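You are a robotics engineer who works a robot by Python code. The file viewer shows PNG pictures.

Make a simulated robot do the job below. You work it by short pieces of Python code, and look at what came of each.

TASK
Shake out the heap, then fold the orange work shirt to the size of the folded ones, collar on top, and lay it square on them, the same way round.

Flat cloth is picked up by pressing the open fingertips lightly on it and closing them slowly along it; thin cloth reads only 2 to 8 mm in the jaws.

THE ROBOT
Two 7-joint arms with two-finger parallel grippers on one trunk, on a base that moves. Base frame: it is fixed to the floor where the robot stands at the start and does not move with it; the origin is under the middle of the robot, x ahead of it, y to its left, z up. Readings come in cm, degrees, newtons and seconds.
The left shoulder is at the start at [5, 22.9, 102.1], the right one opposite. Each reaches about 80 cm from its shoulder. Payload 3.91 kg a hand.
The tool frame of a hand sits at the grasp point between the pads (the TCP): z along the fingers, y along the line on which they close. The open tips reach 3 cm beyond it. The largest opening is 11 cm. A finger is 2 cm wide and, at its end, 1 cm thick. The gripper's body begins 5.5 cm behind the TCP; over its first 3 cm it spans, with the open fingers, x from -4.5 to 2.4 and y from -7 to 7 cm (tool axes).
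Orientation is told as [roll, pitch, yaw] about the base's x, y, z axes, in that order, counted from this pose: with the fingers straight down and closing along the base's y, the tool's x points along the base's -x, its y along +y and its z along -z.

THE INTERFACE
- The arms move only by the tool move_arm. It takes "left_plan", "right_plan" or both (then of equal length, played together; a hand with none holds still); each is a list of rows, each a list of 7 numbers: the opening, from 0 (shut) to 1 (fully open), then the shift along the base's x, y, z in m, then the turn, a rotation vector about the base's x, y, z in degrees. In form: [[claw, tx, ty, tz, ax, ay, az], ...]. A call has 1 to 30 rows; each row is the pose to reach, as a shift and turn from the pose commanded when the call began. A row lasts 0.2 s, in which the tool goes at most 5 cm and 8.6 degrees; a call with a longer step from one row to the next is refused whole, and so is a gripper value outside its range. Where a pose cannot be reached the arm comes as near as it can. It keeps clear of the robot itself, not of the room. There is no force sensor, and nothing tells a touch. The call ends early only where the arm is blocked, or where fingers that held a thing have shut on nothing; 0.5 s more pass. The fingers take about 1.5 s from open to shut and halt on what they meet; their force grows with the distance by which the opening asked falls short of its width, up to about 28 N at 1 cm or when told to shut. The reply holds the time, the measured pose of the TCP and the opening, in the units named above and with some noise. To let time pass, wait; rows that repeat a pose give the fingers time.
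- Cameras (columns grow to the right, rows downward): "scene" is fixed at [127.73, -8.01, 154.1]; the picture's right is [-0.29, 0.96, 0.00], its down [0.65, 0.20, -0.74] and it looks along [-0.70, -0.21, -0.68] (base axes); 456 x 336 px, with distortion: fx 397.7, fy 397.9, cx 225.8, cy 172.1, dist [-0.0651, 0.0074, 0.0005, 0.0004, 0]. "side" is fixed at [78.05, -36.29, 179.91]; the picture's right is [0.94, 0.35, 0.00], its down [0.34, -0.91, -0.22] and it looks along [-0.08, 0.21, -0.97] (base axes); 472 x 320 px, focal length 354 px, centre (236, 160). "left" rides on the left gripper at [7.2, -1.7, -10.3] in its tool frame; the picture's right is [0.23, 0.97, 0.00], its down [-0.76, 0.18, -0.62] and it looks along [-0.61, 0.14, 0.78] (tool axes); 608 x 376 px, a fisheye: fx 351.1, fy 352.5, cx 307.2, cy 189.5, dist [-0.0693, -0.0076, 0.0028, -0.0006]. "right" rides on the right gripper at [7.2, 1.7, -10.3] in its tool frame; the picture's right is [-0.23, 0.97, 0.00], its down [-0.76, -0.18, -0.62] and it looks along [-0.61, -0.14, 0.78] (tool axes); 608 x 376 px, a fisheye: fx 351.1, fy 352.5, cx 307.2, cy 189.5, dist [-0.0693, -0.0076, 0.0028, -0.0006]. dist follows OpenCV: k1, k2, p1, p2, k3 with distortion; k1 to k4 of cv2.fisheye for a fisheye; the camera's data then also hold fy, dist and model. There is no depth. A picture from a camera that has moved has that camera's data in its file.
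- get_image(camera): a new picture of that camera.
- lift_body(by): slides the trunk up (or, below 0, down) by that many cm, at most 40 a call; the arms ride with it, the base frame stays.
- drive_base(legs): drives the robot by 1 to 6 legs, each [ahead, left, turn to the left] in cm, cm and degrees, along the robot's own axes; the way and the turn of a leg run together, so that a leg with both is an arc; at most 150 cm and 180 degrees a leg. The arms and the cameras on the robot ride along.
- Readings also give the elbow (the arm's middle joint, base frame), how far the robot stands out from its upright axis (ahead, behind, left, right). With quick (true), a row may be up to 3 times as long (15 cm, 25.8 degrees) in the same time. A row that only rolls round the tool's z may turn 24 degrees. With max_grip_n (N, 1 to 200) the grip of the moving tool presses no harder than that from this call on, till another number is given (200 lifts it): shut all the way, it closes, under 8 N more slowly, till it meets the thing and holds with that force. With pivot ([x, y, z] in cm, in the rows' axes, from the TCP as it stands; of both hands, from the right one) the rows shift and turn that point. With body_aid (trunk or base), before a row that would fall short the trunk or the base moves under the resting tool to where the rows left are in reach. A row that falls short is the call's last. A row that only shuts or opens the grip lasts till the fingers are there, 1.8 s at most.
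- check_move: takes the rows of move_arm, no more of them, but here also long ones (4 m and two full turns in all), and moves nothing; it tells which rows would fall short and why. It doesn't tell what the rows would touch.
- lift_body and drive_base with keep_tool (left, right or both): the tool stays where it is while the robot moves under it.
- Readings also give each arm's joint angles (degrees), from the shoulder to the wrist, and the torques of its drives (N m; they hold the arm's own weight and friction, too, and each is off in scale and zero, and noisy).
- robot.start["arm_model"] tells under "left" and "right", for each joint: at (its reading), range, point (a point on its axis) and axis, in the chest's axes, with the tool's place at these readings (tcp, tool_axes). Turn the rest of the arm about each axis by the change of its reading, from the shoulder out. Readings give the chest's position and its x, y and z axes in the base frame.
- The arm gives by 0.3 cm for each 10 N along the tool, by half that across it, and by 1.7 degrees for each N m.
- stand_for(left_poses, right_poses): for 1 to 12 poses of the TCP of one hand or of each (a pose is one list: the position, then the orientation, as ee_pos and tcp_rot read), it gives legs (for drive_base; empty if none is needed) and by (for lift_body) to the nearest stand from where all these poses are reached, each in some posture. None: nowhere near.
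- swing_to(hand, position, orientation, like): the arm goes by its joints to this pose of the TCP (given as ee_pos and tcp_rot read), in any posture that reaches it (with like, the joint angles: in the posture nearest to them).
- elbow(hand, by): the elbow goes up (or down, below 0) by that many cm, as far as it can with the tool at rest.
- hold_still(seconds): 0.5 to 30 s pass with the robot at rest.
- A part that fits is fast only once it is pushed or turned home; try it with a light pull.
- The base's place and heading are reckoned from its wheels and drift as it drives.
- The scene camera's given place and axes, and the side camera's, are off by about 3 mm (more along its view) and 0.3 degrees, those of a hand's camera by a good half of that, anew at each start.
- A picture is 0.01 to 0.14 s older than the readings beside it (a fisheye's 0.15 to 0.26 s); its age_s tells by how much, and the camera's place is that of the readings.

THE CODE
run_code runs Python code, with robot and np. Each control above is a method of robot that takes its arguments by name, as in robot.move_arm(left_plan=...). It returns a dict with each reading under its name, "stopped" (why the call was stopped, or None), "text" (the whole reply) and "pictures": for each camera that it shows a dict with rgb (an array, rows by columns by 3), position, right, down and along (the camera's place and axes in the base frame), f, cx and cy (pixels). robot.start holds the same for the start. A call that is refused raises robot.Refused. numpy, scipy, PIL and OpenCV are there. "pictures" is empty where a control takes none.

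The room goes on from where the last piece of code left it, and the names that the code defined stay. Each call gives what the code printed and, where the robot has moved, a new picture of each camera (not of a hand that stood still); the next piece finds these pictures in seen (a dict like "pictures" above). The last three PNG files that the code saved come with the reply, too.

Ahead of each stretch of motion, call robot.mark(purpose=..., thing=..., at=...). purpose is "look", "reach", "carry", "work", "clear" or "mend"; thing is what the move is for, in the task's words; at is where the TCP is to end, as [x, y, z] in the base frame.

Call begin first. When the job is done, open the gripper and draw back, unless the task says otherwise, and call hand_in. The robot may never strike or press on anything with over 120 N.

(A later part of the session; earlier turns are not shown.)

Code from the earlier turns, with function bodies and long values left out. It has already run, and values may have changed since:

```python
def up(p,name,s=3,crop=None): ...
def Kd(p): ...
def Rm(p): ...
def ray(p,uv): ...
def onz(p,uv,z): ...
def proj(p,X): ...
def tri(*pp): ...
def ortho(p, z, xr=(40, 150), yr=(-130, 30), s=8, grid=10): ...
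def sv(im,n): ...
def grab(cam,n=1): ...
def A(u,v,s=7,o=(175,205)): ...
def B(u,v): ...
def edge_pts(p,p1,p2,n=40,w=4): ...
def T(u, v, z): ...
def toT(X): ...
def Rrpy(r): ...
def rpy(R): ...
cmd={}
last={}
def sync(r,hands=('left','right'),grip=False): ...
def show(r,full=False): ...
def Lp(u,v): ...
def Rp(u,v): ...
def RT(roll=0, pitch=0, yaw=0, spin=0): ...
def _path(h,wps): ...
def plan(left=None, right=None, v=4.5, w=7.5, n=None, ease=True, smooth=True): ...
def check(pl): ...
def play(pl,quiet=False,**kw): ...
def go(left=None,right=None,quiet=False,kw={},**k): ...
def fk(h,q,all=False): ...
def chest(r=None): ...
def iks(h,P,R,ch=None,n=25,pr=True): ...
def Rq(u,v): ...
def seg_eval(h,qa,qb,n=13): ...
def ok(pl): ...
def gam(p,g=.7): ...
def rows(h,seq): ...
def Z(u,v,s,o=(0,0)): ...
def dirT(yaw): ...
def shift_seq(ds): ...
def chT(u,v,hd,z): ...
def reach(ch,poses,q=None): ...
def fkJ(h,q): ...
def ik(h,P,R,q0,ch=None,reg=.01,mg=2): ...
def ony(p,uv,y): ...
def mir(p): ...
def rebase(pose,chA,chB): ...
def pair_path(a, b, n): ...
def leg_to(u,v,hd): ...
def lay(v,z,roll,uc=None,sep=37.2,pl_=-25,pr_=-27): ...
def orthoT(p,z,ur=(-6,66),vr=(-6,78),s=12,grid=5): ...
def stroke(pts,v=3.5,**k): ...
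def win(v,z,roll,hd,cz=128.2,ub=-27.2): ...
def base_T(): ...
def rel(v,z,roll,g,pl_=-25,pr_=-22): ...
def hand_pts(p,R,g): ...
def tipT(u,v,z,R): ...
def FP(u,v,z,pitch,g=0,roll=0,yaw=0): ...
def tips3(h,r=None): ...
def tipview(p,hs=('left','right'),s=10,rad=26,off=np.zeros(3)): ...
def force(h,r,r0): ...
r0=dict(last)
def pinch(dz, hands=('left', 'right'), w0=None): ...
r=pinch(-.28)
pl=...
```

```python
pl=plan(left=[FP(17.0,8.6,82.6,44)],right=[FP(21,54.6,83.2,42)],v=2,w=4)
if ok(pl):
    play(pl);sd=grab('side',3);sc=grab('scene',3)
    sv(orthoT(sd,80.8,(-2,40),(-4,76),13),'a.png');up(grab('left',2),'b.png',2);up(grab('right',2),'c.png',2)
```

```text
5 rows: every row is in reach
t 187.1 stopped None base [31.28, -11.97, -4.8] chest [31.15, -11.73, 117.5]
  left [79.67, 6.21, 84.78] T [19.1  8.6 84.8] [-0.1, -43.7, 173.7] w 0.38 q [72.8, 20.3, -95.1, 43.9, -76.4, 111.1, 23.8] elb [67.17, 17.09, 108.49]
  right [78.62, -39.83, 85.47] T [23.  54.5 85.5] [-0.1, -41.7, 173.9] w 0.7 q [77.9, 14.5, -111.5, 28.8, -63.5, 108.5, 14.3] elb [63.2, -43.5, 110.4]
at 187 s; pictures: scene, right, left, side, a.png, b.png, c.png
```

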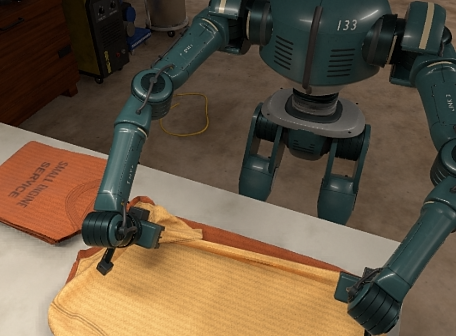

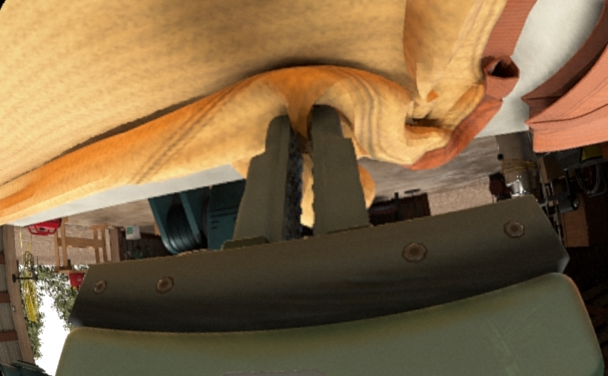

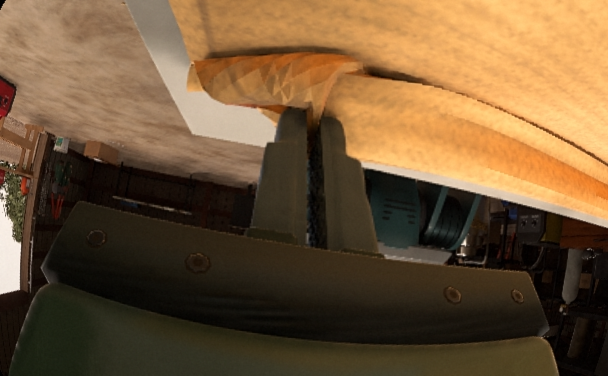

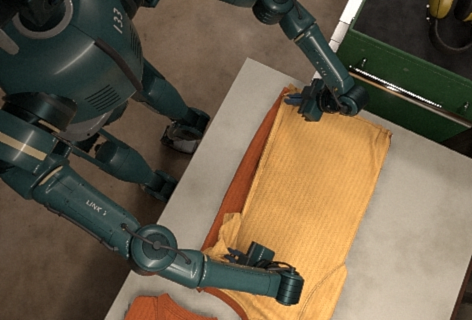

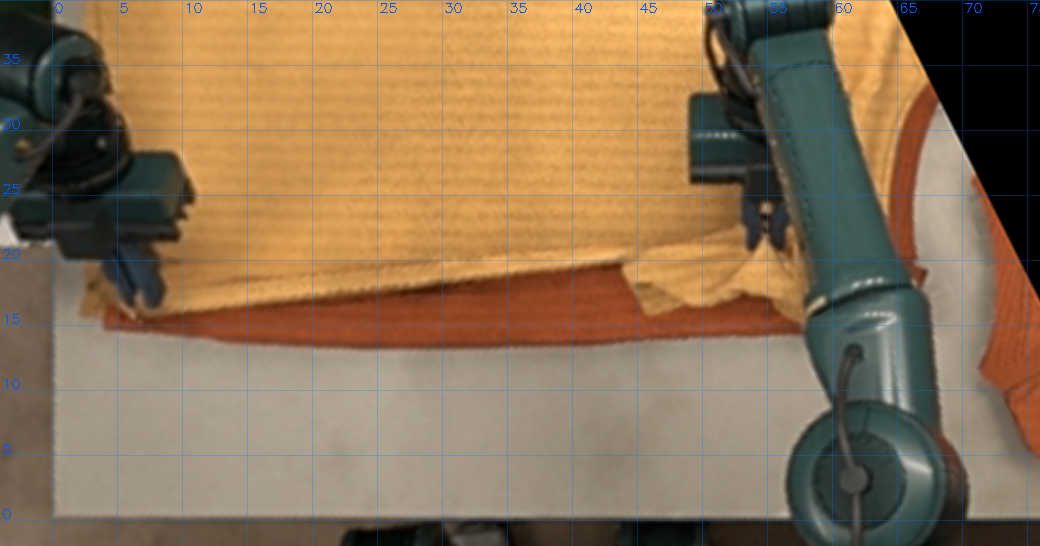

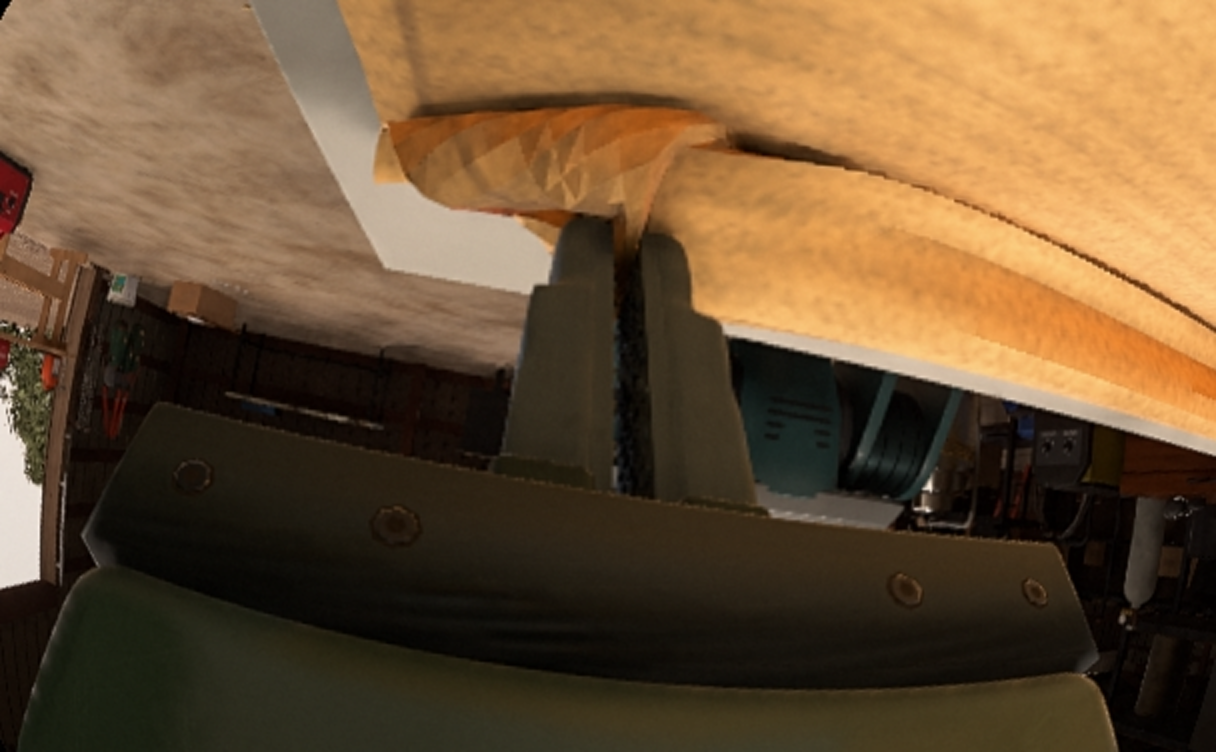

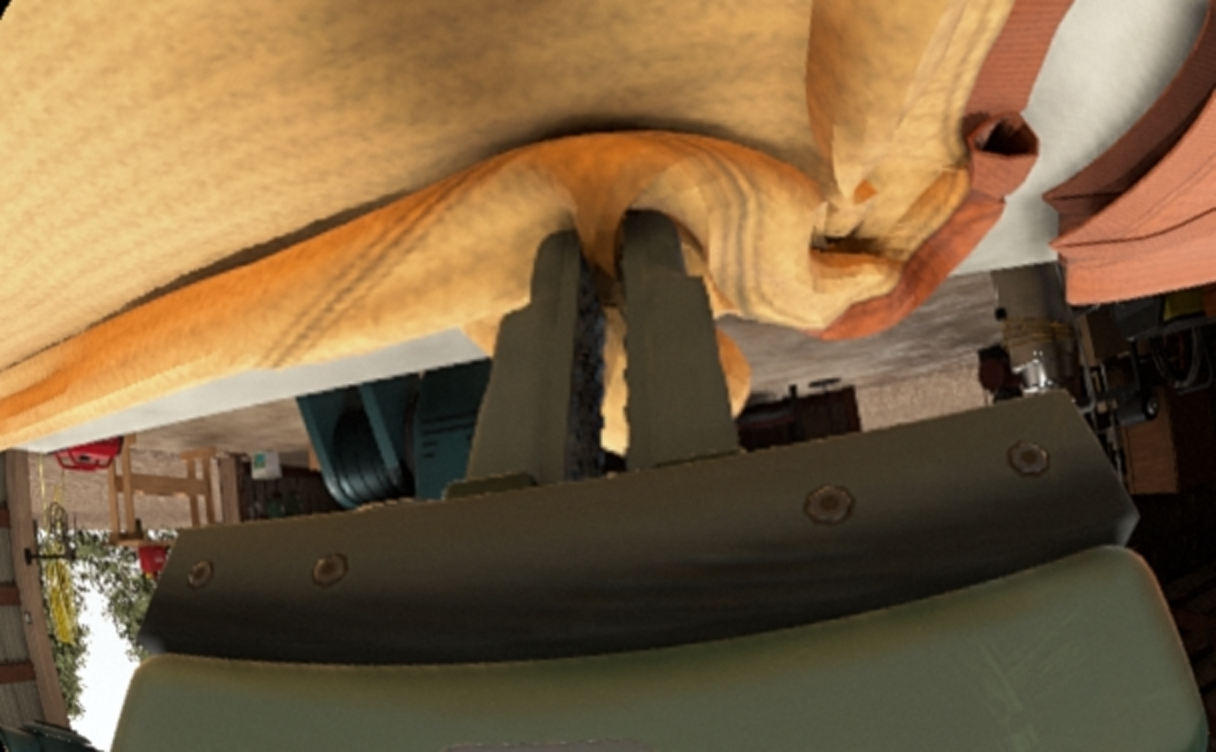

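```python
go(left=[FP(15.0,8.4,82.2,46)],right=[FP(19.3,54.8,82.8,45)],v=1.5,w=4,quiet=True)
robot.mark(purpose='clear',thing='near side of the orange work shirt',at=T(24,55,93).tolist())
go(left=[(None,None,.27)],right=[(None,None,.27)],n=1,quiet=True)
pl=plan(left=[FP(20,8.4,82.8,30,.3),FP(23,8.4,92,5,.42)],right=[FP(24,54.8,83.5,28,.3),FP(26,55,92,5,.42)],v=2.8,w=6)
if ok(pl):
    play(pl);sd=grab('side',3);sc=grab('scene',3)
    sv(orthoT(sd,80.8,(-2,56),(-4,76),13),'a.png');up(sc,'b.png',3,(40,130,456,336))
```

```text
9 rows: every row is in reach
t 191.6 stopped None base [31.28, -11.96, -4.8] chest [31.15, -11.73, 117.62]
  left [83.87, 5.96, 95.08] T [23.3  8.4 95.1] [-0.2, -5.0, 173.8] w 4.47 q [88.5, 40.4, -94.3, 84.6, -87.3, 88.5, 42.8] elb [64.52, 27.0, 116.8]
  right [81.82, -40.66, 95.02] T [26.3 55.  95. ] [0.0, -4.6, 173.8] w 4.5 q [98.8, 38.6, -111.2, 78.8, -77.0, 79.8, 38.3] elb [57.7, -55.01, 120.79]
at 192 s; pictures: scene, right, left, side, a.png, b.png
```

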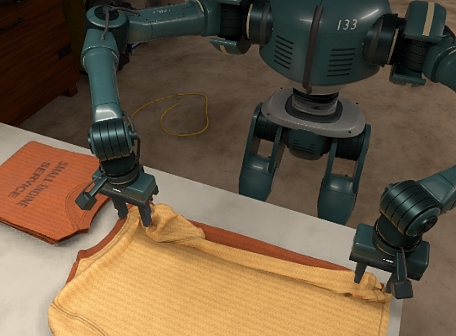

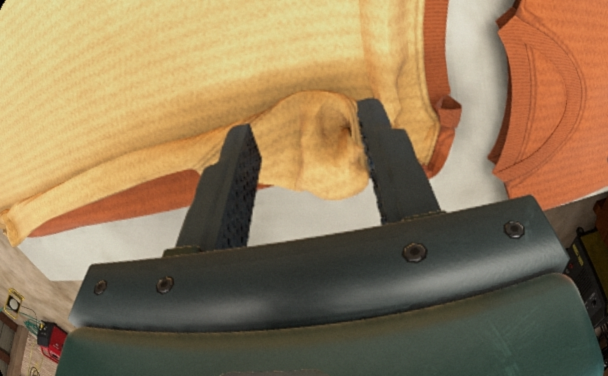

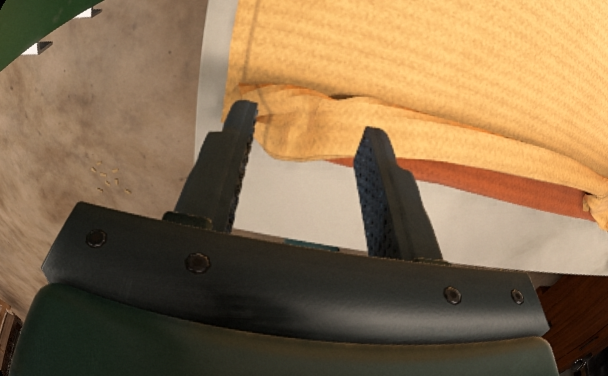

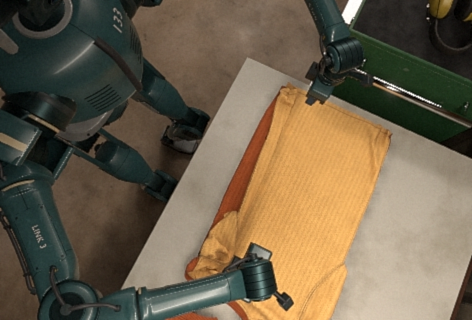

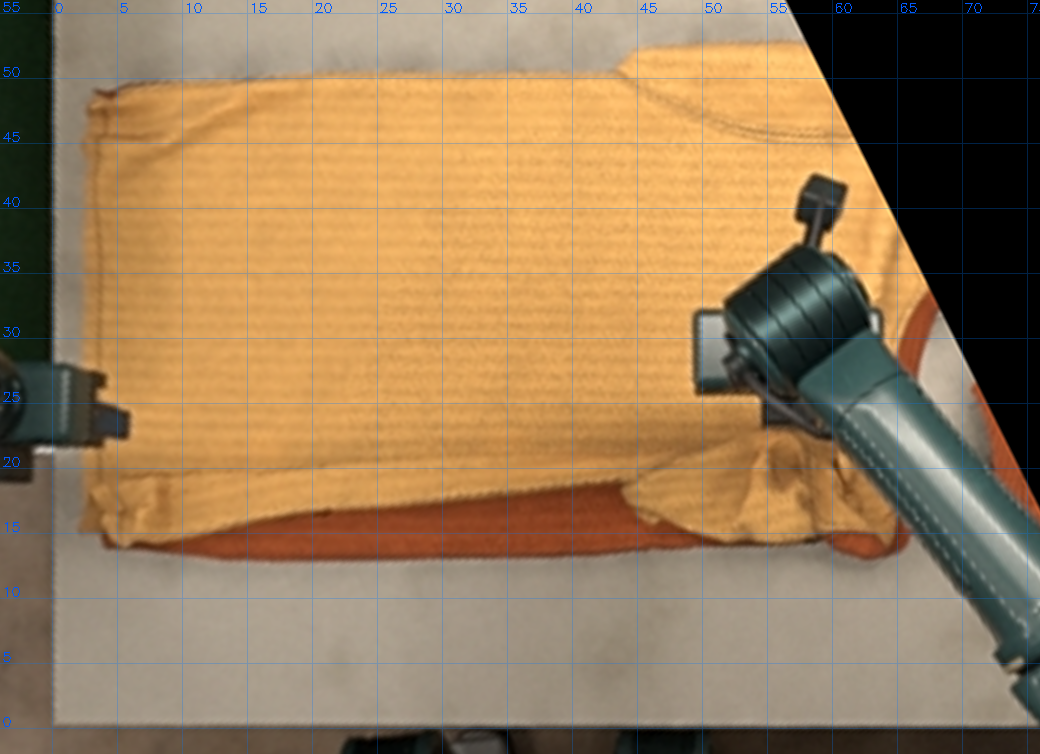

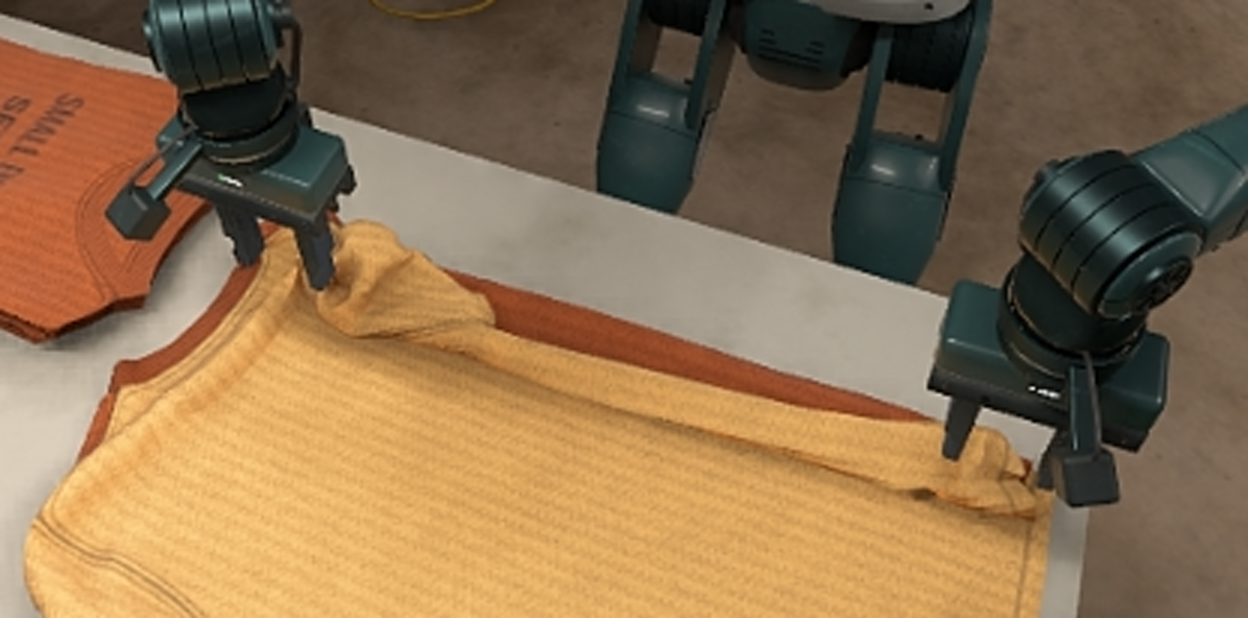

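```python
for ub,cz in((-18.5,102),(-18.5,108)):
    print(ub,cz);reach(chT(ub,31.5,1.4,cz),[(FP(48.8,7.3,85,-12),FP(52,54,85,-22)),(FP(48.8,7.3,80,-12),FP(52,54,80.3,-22)),(FP(45,7.5,86,-35),FP(46,54,88,-40)),(FP(40,7.5,86.5,-60),FP(39,54,88,-60)),(FP(36,7.5,84,-76),FP(32,54,84.5,-76))])
print('lump',toT(tri((sd,proj(sd,T(19,56,80.8))[0]),(sc,(40+375/3,130+255/3)))[0]).round(1))
```

```text
-18.5 102
l [48.  7. 88.] e0.0 q[95, 20, -92, 42, -90, 82, 20] el[ 15.  -1. 105.] | r [51. 54. 88.] e0.0 q[101, 25, -108, 51, -84, 66, 28] el[ 16.  65. 107.] | 
l [48.  7. 83.] e0.0 q[91, 21, -93, 42, -92, 77, 21] el[ 15.  -1. 102.] | r [51. 54. 83.] e0.0 q[97, 25, -109, 51, -85, 62, 29] el[ 16.  65. 105.] | 
l [43.  7. 88.] e0.0 q[93, 43, -90, 88, -114, 67, 49] el[  9. -12. 103.] | r [44. 54. 90.] e0.0 q[106, 45, -108, 93, -112, 58, 58] el[ 10.  74. 108.] | 
l [37.  8. 88.] e0.0 q[81, 57, -88, 117, -154, 61, 75] el[  4. -17.  99.] | r [36. 54. 90.] e0.0 q[98, 60, -106, 122, -152, 62, 85] el[  5.  80. 104.] | 
l [33.  7. 85.] e2.5 q[7, -21, 18, 125, -162, 56, -36] el[-8. 19. 73.] | r [29. 54. 85.] e6.9 q[124, 35, -145, 136, -162, 81, 129] el[ 10.  71. 115.] | 
-18.5 108
l [48.  7. 88.] e0.0 q[90, 21, -93, 42, -92, 76, 21] el[ 15.  -1. 108.] | r [51. 54. 88.] e0.0 q[96, 25, -110, 51, -86, 60, 29] el[ 16.  65. 110.] | 
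l [48.  7. 83.] e0.0 q[85, 19, -94, 40, -93, 71, 20] el[ 15.  -1. 105.] | r [51. 54. 83.] e0.0 q[91, 24, -111, 49, -87, 56, 29] el[ 16.  64. 108.] | 
l [43.  7. 88.] e0.0 q[86, 43, -91, 88, -120, 62, 51] el[  9. -12. 106.] | r [44. 54. 90.] e0.0 q[98, 45, -107, 93, -120, 55, 63] el[ 11.  74. 111.] | 
l [37.  8. 88.] e0.6 q[78, 56, -94, 114, -162, 57, 82] el[  4. -16. 104.] | r [36. 54. 90.] e0.3 q[90, 58, -108, 120, -162, 60, 91] el[  6.  79. 107.] | 
l [33.  7. 85.] e0.9 q[2, -21, 16, 119, -162, 45, -38] el[-11.  19.  79.] | r [29. 54. 85.] e9.0 q[113, 26, -145, 130, -162, 88, 137] el[ 14.  66. 117.] | 
lump [18.6 55.  84.9]
at 192 s; pictures: none, as the robot has not moved
```

```python
for ub,cz in((-18.5,92),(-18.5,97),(-20,95)):
    print(ub,cz);reach(chT(ub,31.5,1.4,cz),[(FP(48.8,7.3,80,-12),FP(52,54,80.3,-20)),(FP(45,7.5,86,-35),FP(46,54,88,-40)),(FP(40,7.5,86.5,-60),FP(39,54,88,-60)),(FP(37,7.5,84.5,-70),FP(34,54,85,-70)),(FP(36,7.5,84,-78),FP(33,54,84.5,-78))])
```

```text
-18.5 92
l [48.  7. 83.] e0.0 q[100, 18, -92, 37, -89, 87, 18] el[15. -0. 97.] | r [51. 54. 83.] e0.0 q[105, 22, -107, 44, -80, 74, 23] el[16. 63. 99.] | 
l [43.  7. 88.] e0.0 q[103, 41, -88, 84, -105, 76, 43] el[ 10. -11.  98.] | r [44. 54. 90.] e0.0 q[116, 43, -105, 88, -101, 66, 50] el[  9.  74. 102.] | 
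l [37.  8. 88.] e0.0 q[96, 57, -86, 117, -137, 67, 67] el[  4. -17.  94.] | r [36. 54. 90.] e0.0 q[114, 59, -104, 121, -133, 66, 75] el[ 4. 79. 99.] | 
l [34.  7. 86.] e0.0 q[88, 63, -88, 128, -158, 66, 79] el[  1. -19.  92.] | r [31. 54. 86.] e0.0 q[106, 66, -107, 137, -157, 70, 89] el[ 2. 82. 95.] | 
l [33.  7. 85.] e3.0 q[66, 64, -64, 131, -162, 66, 71] el[ -0. -19.  87.] | r [30. 54. 85.] e2.9 q[115, 65, -117, 140, -162, 71, 95] el[ 1. 81. 97.] | 
-18.5 97
l [48.  7. 83.] e0.0 q[95, 20, -92, 42, -90, 82, 20] el[ 15.  -1. 100.] | r [51. 54. 83.] e0.0 q[101, 23, -108, 47, -82, 69, 25] el[ 16.  64. 102.] | 
l [43.  7. 88.] e0.0 q[98, 42, -89, 87, -109, 71, 46] el[  9. -12. 100.] | r [44. 54. 90.] e0.0 q[111, 45, -106, 91, -106, 62, 54] el[ 10.  74. 105.] | 
l [37.  8. 88.] e0.0 q[88, 58, -87, 118, -145, 64, 71] el[  4. -17.  97.] | r [36. 54. 90.] e0.0 q[106, 60, -104, 122, -142, 64, 80] el[  4.  80. 101.] | 
l [34.  7. 86.] e1.5 q[80, 62, -86, 126, -162, 64, 80] el[  1. -18.  94.] | r [31. 54. 86.] e1.7 q[104, 65, -111, 135, -162, 69, 93] el[  2.  81. 100.] | 
l [33.  7. 85.] e3.4 q[13, -21, 19, 129, -162, 63, -35] el[-6. 19. 69.] | r [30. 54. 85.] e5.4 q[132, 42, -145, 138, -162, 75, 123] el[  6.  74. 112.] | 
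-20 95
l [48.  7. 83.] e0.0 q[97, 14, -92, 28, -89, 84, 13] el[15.  2. 99.] | r [51. 54. 83.] e0.0 q[101, 18, -107, 36, -79, 71, 19] el[ 15.  61. 100.] | 
l [43.  7. 88.] e0.0 q[100, 40, -89, 82, -107, 72, 43] el[  9. -10.  99.] | r [44. 54. 90.] e0.0 q[113, 42, -106, 86, -103, 63, 50] el[  9.  73. 104.] | 
l [37.  8. 88.] e0.0 q[91, 56, -87, 114, -142, 64, 69] el[  3. -16.  96.] | r [36. 54. 90.] e0.0 q[108, 58, -104, 119, -138, 63, 77] el[  3.  79. 100.] | 
l [34.  7. 86.] e0.4 q[87, 61, -92, 124, -162, 63, 82] el[  1. -18.  94.] | r [31. 54. 86.] e0.5 q[103, 64, -109, 133, -162, 68, 92] el[ 1. 81. 98.] | 
l [33.  7. 85.] e4.1 q[23, 38, -14, 126, -162, 63, 31] el[ -5. -10.  73.] | r [30. 54. 85.] e4.4 q[135, 45, -145, 135, -162, 70, 119] el[  3.  75. 110.] |
at 192 s; pictures: none, as the robot has not moved
```

```python
robot.mark(purpose='reach',thing='far side of the orange work shirt',at=T(51,54,83).tolist())
r=robot.drive_base(legs=[leg_to(-19.5,31,0)]);show(r);sync(r);print(base_T())
if not r['stopped']:
    r=robot.lift_body(by=-21.5,keep_tool='both');show(r);sync(r)
    pl=plan(left=[FP(48.3,7.0,84.5,-12,.31)],right=[FP(51.6,53.5,85.5,-20,.33)])
    if ok(pl):
        play(pl);L=grab('left',3);Rr=grab('right',3);sd=grab('side',3)
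        sv(np.hstack([orthoT(L,80.2,(38,58),(-4,20),24,2),orthoT(Rr,80.8,(40,60),(42,68),24,2)]),'a.png')
```

```text
t 192.9 stopped None base [39.18, -11.82, -6.4] chest [38.85, -11.7, 117.61]
  left [91.97, 4.71, 94.96] T [31.5  8.8 95. ] [-0.2, -5.2, 172.4] w 4.47 q [88.4, 40.4, -94.3, 84.5, -87.3, 88.5, 42.7] elb [73.11, 26.2, 116.8]
  right [88.81, -41.84, 94.97] T [33.3 55.4 95. ] [0.0, -4.9, 172.4] w 4.5 q [98.7, 38.5, -111.1, 78.6, -76.9, 79.9, 38.2] elb [64.4, -55.51, 120.81]
[-19.2  30.9  -0.2]
t 196.8 stopped None base [39.22, -11.82, -6.4] chest [38.85, -11.69, 96.17]
  left [92.01, 4.72, 95.05] T [31.5  8.8 95. ] [-0.4, -5.2, 172.5] w 4.47 q [108.4, 35.6, -86.5, 74.6, -75.7, 111.7, 41.1] elb [72.99, 24.1, 104.61]
  right [88.8, -41.8, 95.05] T [33.3 55.4 95. ] [0.2, -4.8, 172.5] w 4.5 q [117.5, 34.5, -104.0, 68.5, -67.2, 104.2, 34.7] elb [63.31, -53.51, 107.99]
6 rows: every row is in reach
t 198.5 stopped None base [39.22, -11.82, -6.4] chest [38.85, -11.7, 96.15]
  left [108.22, 4.75, 87.38] T [47.6  7.  87.4] [-0.1, 11.9, 173.5] w 3.55 q [101.8, 19.4, -97.0, 37.6, -84.5, 85.6, 17.8] elb [76.4, 15.72, 101.99]
  right [106.17, -41.76, 88.24] T [50.6 53.5 88.2] [-0.2, 20.0, 173.5] w 3.67 q [103.5, 15.5, -103.8, 33.3, -80.2, 76.2, 17.4] elb [70.09, -44.69, 102.79]
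at 199 s; pictures: scene, right, left, side, a.png
```

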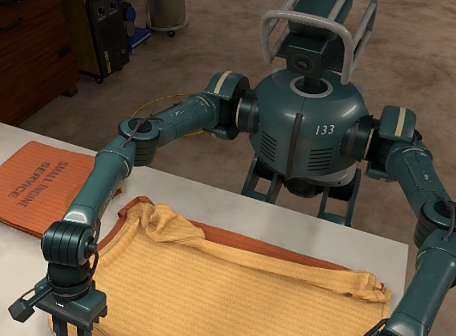

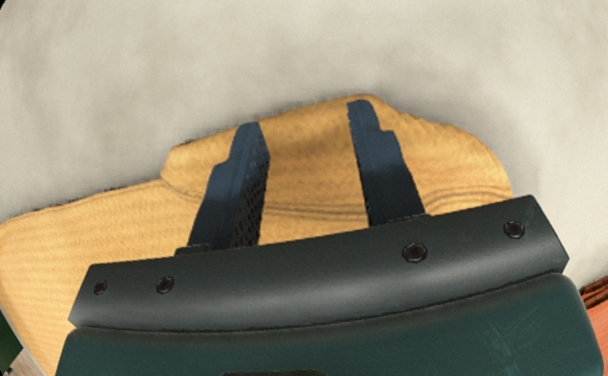

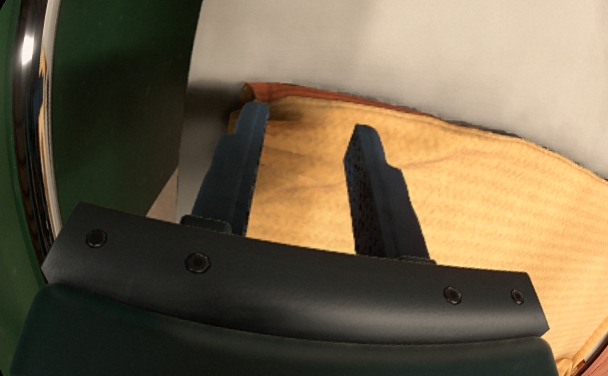

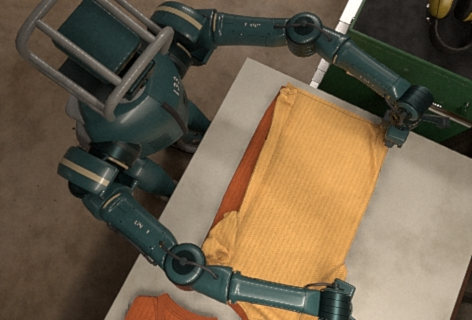

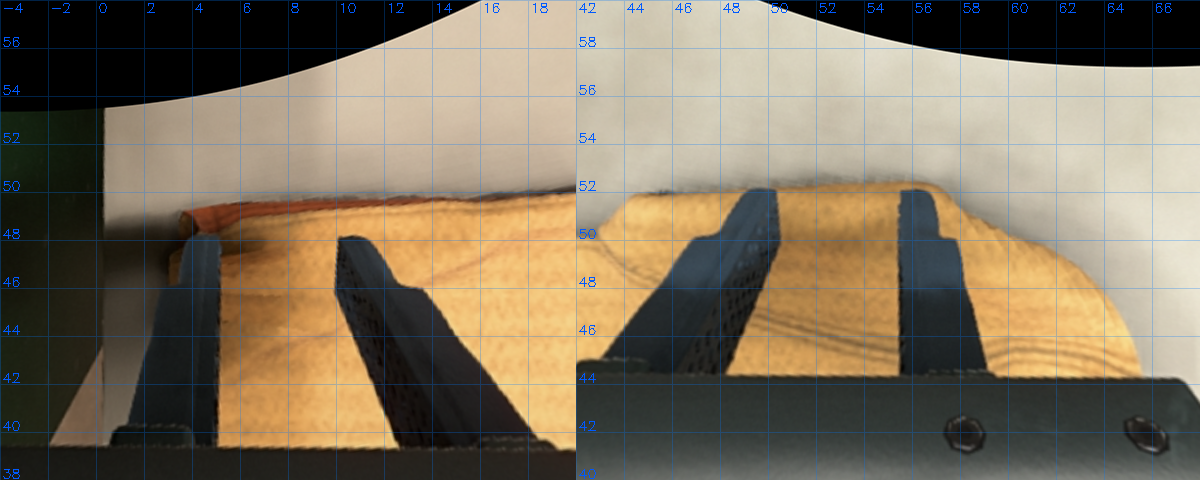

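```python
def pinch(dz=None,hands=('left','right'),steps=(.55,0)):
    pl={}
    for h in hands:
        p=cmd[h][0].copy()
        if dz is not None: p[2]=last[h+'_ee_pos'][2]+dz
        pl[h]=([(p,cmd[h][1],cmd[h][2])] if dz is not None else [])+[(p,cmd[h][1],max(cmd[h][2]*s,.14) if s else 0) for s in steps]
    return play(pl)
def lag():
    for h in('left','right'): print(h,'lag',(last[h+'_ee_pos'][2]-cmd[h][0][2]).round(2),'F',force(h,last,r0))
    return [last[h+'_ee_pos'][2]-cmd[h][0][2] for h in('left','right')]
r0=dict(last)
pl=plan(left=[FP(48.8,7.2,79.95,-12,.31)],right=[FP(51.8,53.3,80.35,-20,.33)],v=1.8)
if ok(pl):
    play(pl);lg=lag()
    if min(lg)>.12:
        pinch(-.27 if max(lg)>.45 else None);lag()
    up(grab('left',2),'a.png',3,(160,40,460,240));up(grab('right',2),'b.png',3,(160,40,460,240))
```

```text
4 rows: every row is in reach
t 200.3 stopped None base [39.22, -11.82, -6.4] chest [38.8, -11.7, 96.15]
  left [108.7, 4.51, 83.11] T [48.2  7.2 83.1] [0.1, 12.2, 173.6] w 3.35 q [97.7, 19.8, -97.4, 38.6, -85.5, 81.1, 18.7] elb [76.7, 15.78, 99.9]
  right [106.36, -41.63, 83.25] T [50.8 53.3 83.2] [-0.3, 20.1, 173.5] w 3.67 q [99.2, 17.0, -104.6, 36.8, -81.6, 71.1, 19.8] elb [70.2, -45.5, 100.5]
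left lag 0.23 F [-2.2  0.   5.9]
right lag 0.08 F [ 0.1 -0.   2. ]
at 200 s; pictures: scene, right, left, side, a.png, b.png
```

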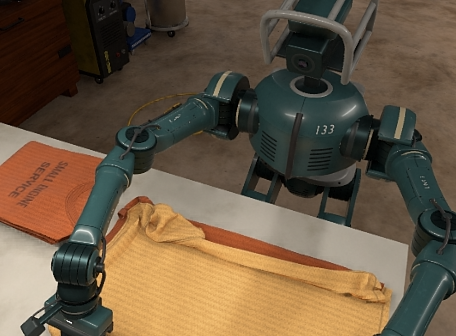

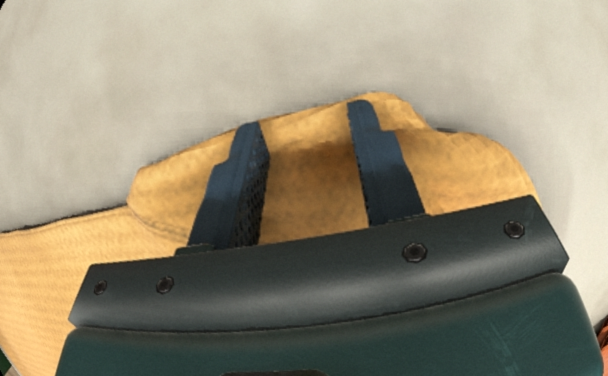

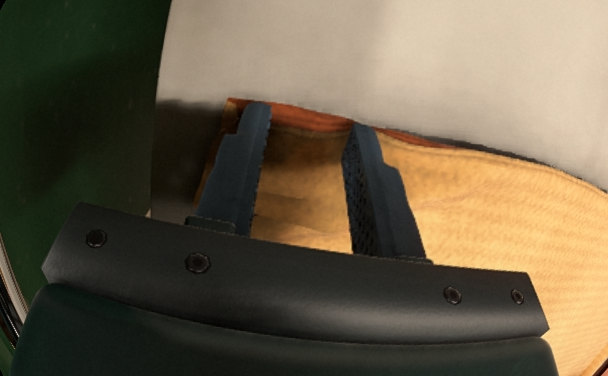

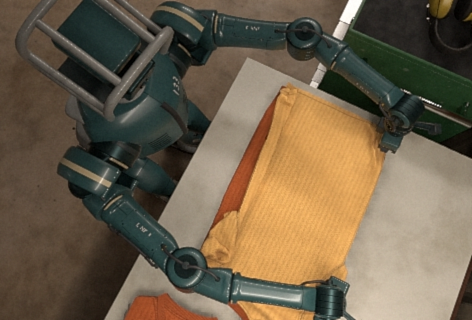

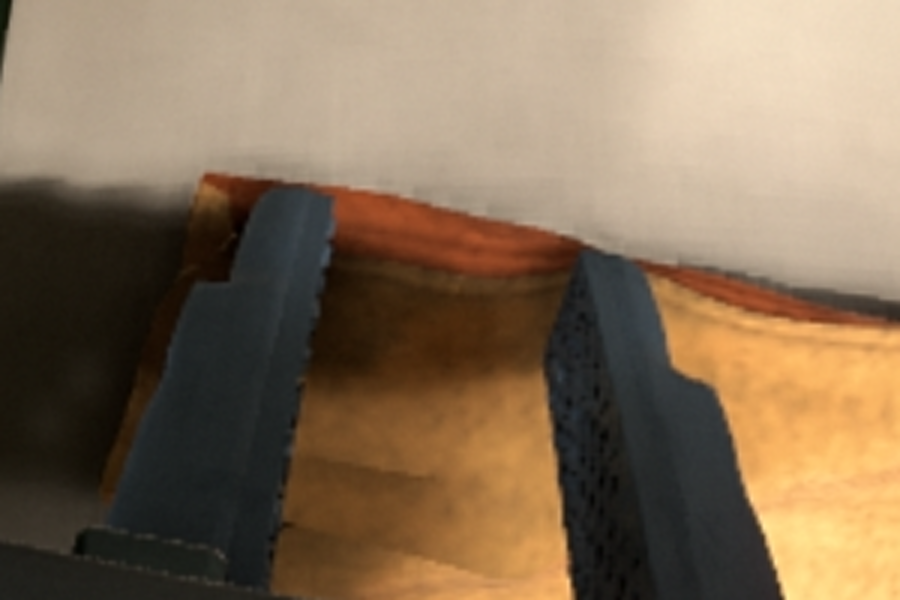

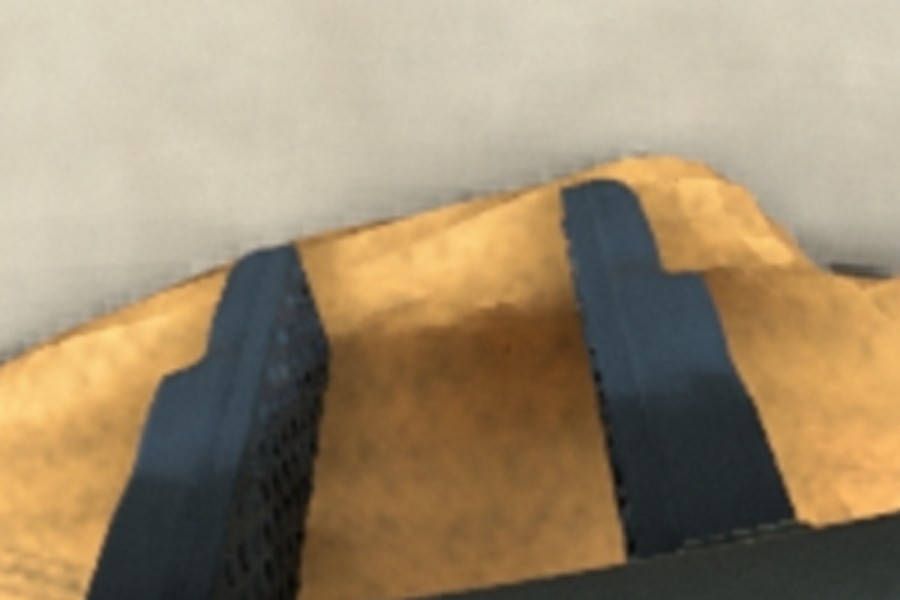

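```python
pR=cmd['right'][0]+[0,0,-.2];pL=cmd['left'][0]
pl={'left':[(pL,cmd['left'][1],g) for g in(.31,.16,0)],'right':[(pR,cmd['right'][1],g) for g in(.33,.17,0)]}
r=play(pl);lag()
if min(r['left_gripper_width'],r['right_gripper_width'])>.15:
    robot.mark(purpose='work',thing='fold the far side of the orange work shirt in',at=T(33,54,85).tolist())
    pl=plan(left=[FP(47.6,7.6,84,-22),FP(43.5,7.6,87,-48),FP(39,7.4,86,-64)],right=[FP(50,53,85.5,-28),FP(44,53,89.5,-50),FP(37,53.3,88,-64)],v=2.2,w=6)
    if ok(pl):
        play(pl);sd=grab('side',3);sc=grab('scene',3)
        sv(orthoT(sd,80.8,(8,56),(-4,76),13),'a.png');up(grab('left',2),'b.png',2);up(grab('right',2),'c.png',2)
```

```text
t 202.6 stopped None base [39.22, -11.82, -6.4] chest [38.78, -11.69, 96.17]
  left [108.66, 4.44, 83.17] T [48.1  7.3 83.2] [0.4, 12.2, 173.8] w 0.35 q [97.7, 19.7, -97.3, 38.4, -85.3, 81.2, 18.8] elb [76.8, 15.7, 99.91]
  right [106.32, -41.54, 83.22] T [50.7 53.3 83.2] [-0.4, 20.1, 173.9] w 0.35 q [99.1, 17.1, -104.5, 37.1, -81.6, 70.9, 19.5] elb [70.19, -45.6, 100.48]
left lag 0.29 F [-1.8 -1.1  6.6]
right lag 0.25 F [-1.9  1.4  5.3]
12 rows: every row is in reach
t 205.4 stopped None base [39.22, -11.82, -6.4] chest [38.86, -11.7, 96.11]
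  left [96.85, 5.58, 87.22] T [36.3  7.4 87.2] [-0.1, 64.2, 173.4] w 0.35 q [100.4, 59.5, -103.5, 120.8, -151.7, 60.6, 82.6] elb [66.3, 34.2, 98.81]
  right [90.0, -39.81, 89.33] T [34.3 53.3 89.3] [-0.4, 63.9, 173.6] w 0.33 q [114.8, 57.2, -115.4, 124.6, -147.4, 61.2, 88.5] elb [55.39, -61.8, 103.01]
at 206 s; pictures: scene, right, left, side, a.png, b.png, c.png
```

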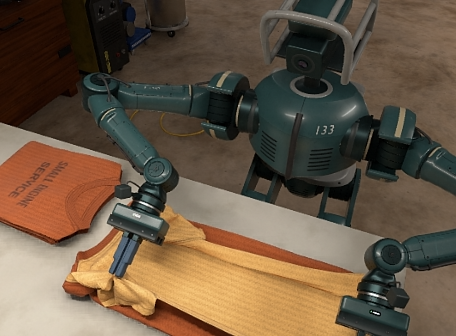

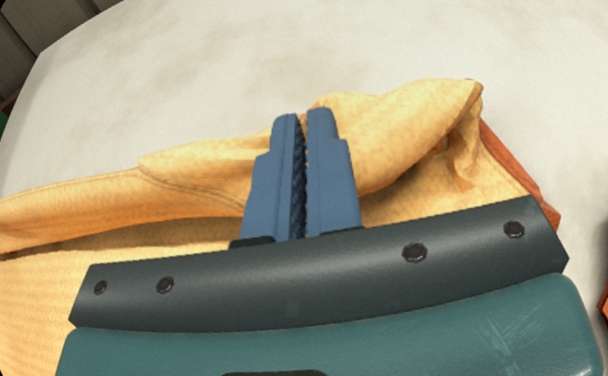

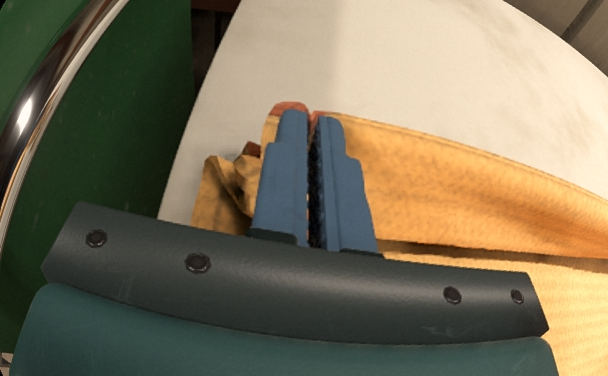

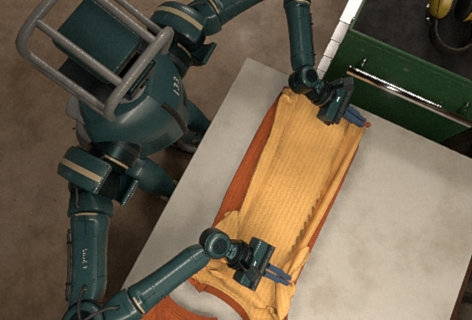

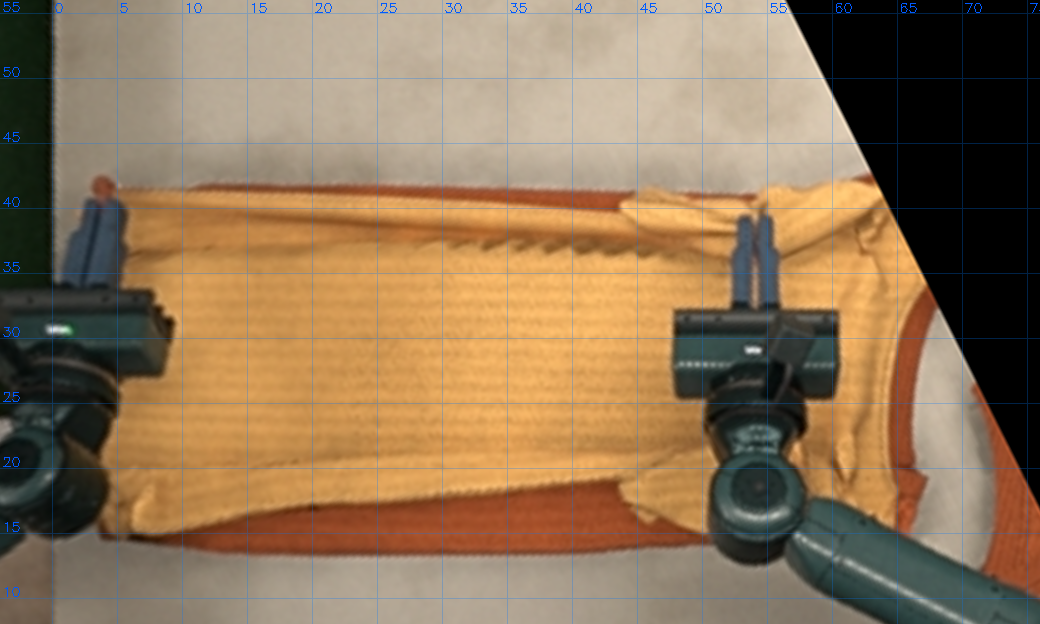

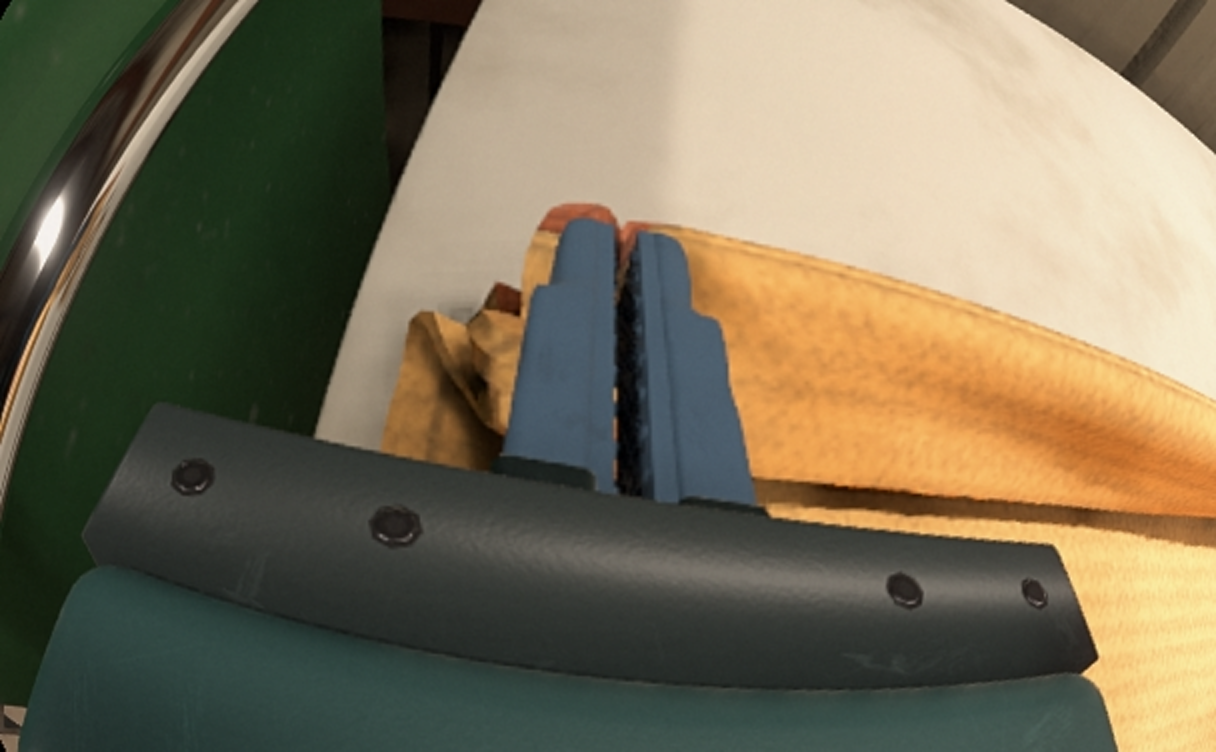

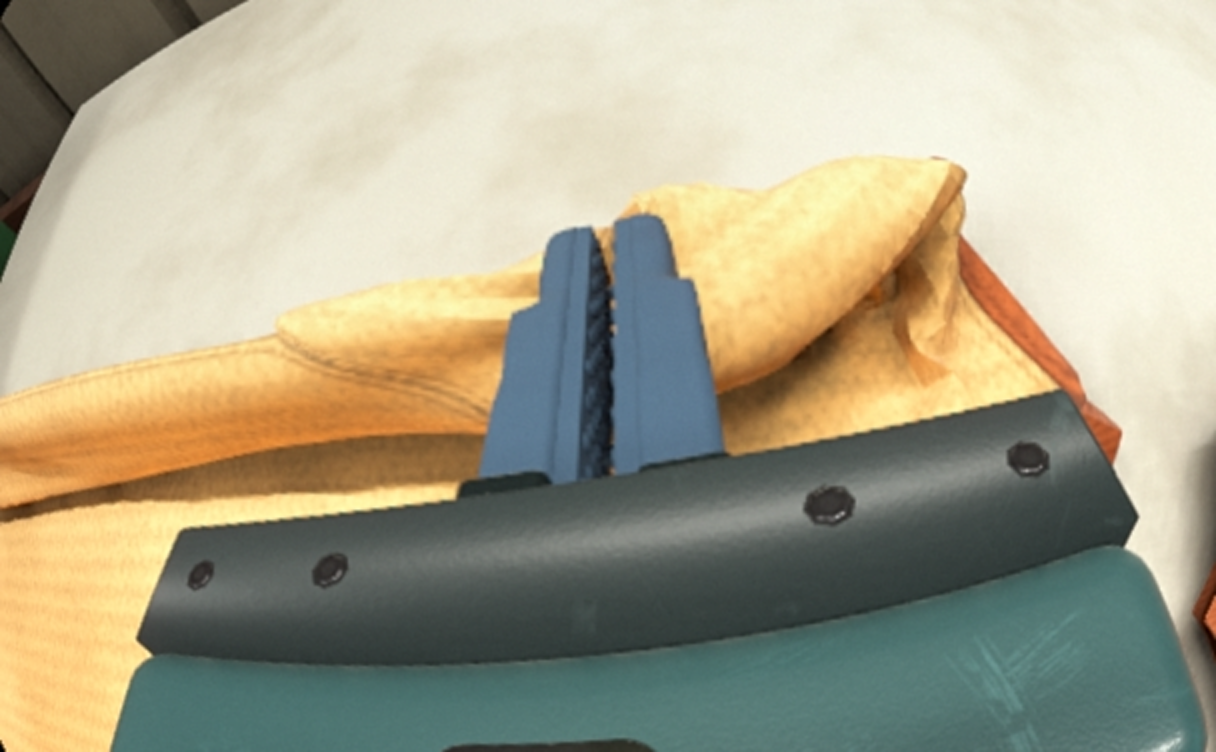

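```python
for pt in(-69,-66,-62):
    pl=plan(left=[FP(35.3,7.2,84.3,pt)],right=[FP(32.3,53.6,85.3,pt)],v=2,w=4)
    if ok(pl):
        play(pl);sd=grab('side',3);sc=grab('scene',3)
        sv(orthoT(sd,81.3,(8,50),(-4,76),13),'a.png');up(sc,'b.png',4,(50,190,330,336));break
```

```text
4 rows: every row is in reach
t 207.1 stopped None base [39.22, -11.82, -6.4] chest [38.84, -11.7, 96.1]
  left [93.16, 6.18, 85.54] T [32.5  7.2 85.5] [0.5, 68.4, 173.7] w 0.35 q [81.5, 65.1, -88.2, 129.7, -163.7, 65.2, 82.4] elb [64.01, 36.01, 94.01]
  right [85.24, -39.63, 86.46] T [29.6 53.6 86.5] [-0.7, 68.4, 173.6] w 0.33 q [95.6, 65.3, -102.4, 135.8, -163.1, 68.8, 89.3] elb [52.9, -63.81, 97.09]
at 207 s; pictures: scene, right, left, side, a.png, b.png
```

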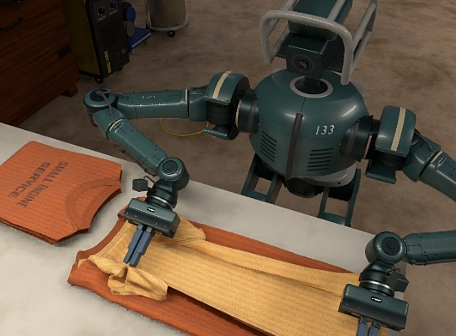

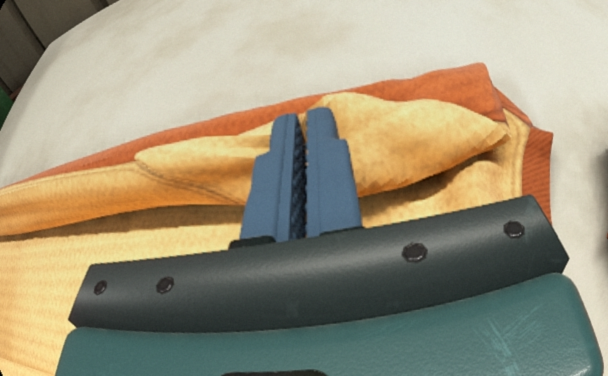

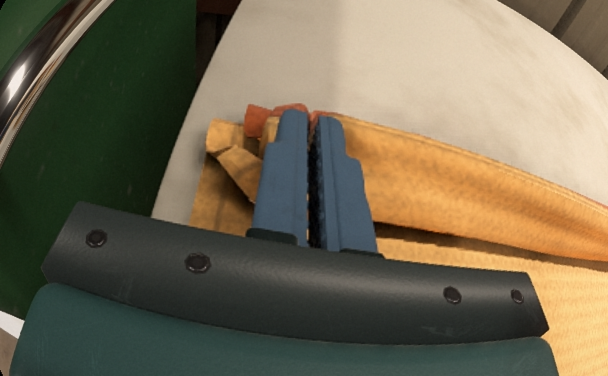

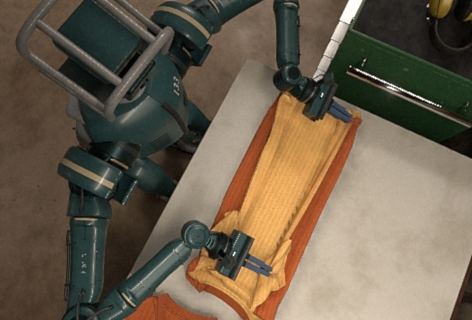

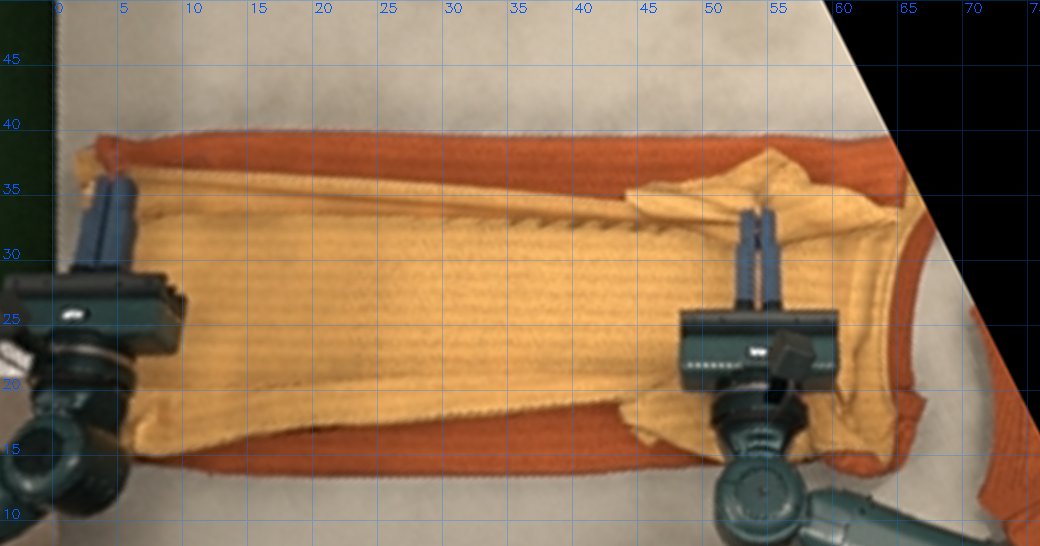

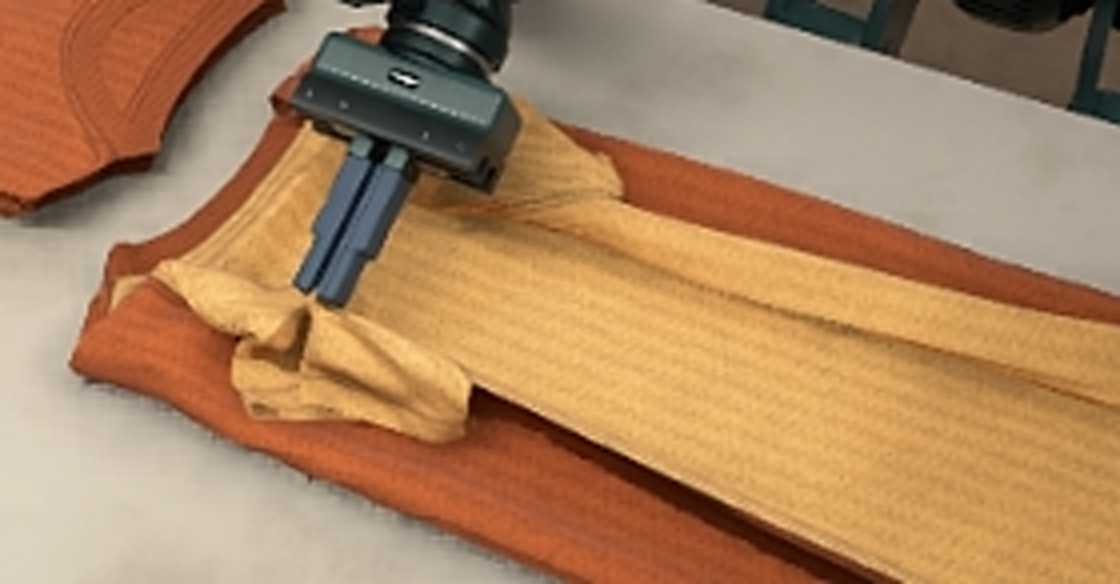

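```python
go(left=[FP(36.3,7.0,83.8,-69)],right=[FP(32.8,53.8,84.6,-69)],n=2,quiet=True)
robot.mark(purpose='clear',thing='far side of the orange work shirt',at=T(28,56,97).tolist())
go(left=[(None,None,.25)],right=[(None,None,.25)],n=1,quiet=True)
pl=plan(left=[FP(32,7.3,85.5,-58,.3),FP(30,9,94,-25,.42)],right=[FP(30,54,87,-56,.3),FP(30,56,94,-25,.42)],v=3,w=7)
if ok(pl):
    play(pl);sd=grab('side',4);sc=grab('scene',4)
    sv(orthoT(sd,81,(8,50),(-4,76),13),'a.png');up(sc,'b.png',3,(40,170,456,336));up(grab('right',2),'c.png',2)
```

```text
8 rows: every row is in reach
t 211.5 stopped None base [39.22, -11.82, -6.4] chest [38.84, -11.7, 96.17]
  left [88.63, 4.85, 97.2] T [28.2  9.  97.2] [0.1, 24.2, 173.7] w 4.67 q [104.9, 49.9, -73.7, 107.2, -93.0, 100.5, 56.3] elb [69.3, 30.6, 102.18]
  right [83.91, -41.77, 97.24] T [28.5 55.9 97.2] [-0.5, 24.4, 173.8] w 4.53 q [115.9, 55.1, -87.9, 106.1, -87.9, 92.5, 51.0] elb [55.91, -61.11, 104.71]
at 211 s; pictures: scene, right, left, side, a.png, b.png, c.png
```

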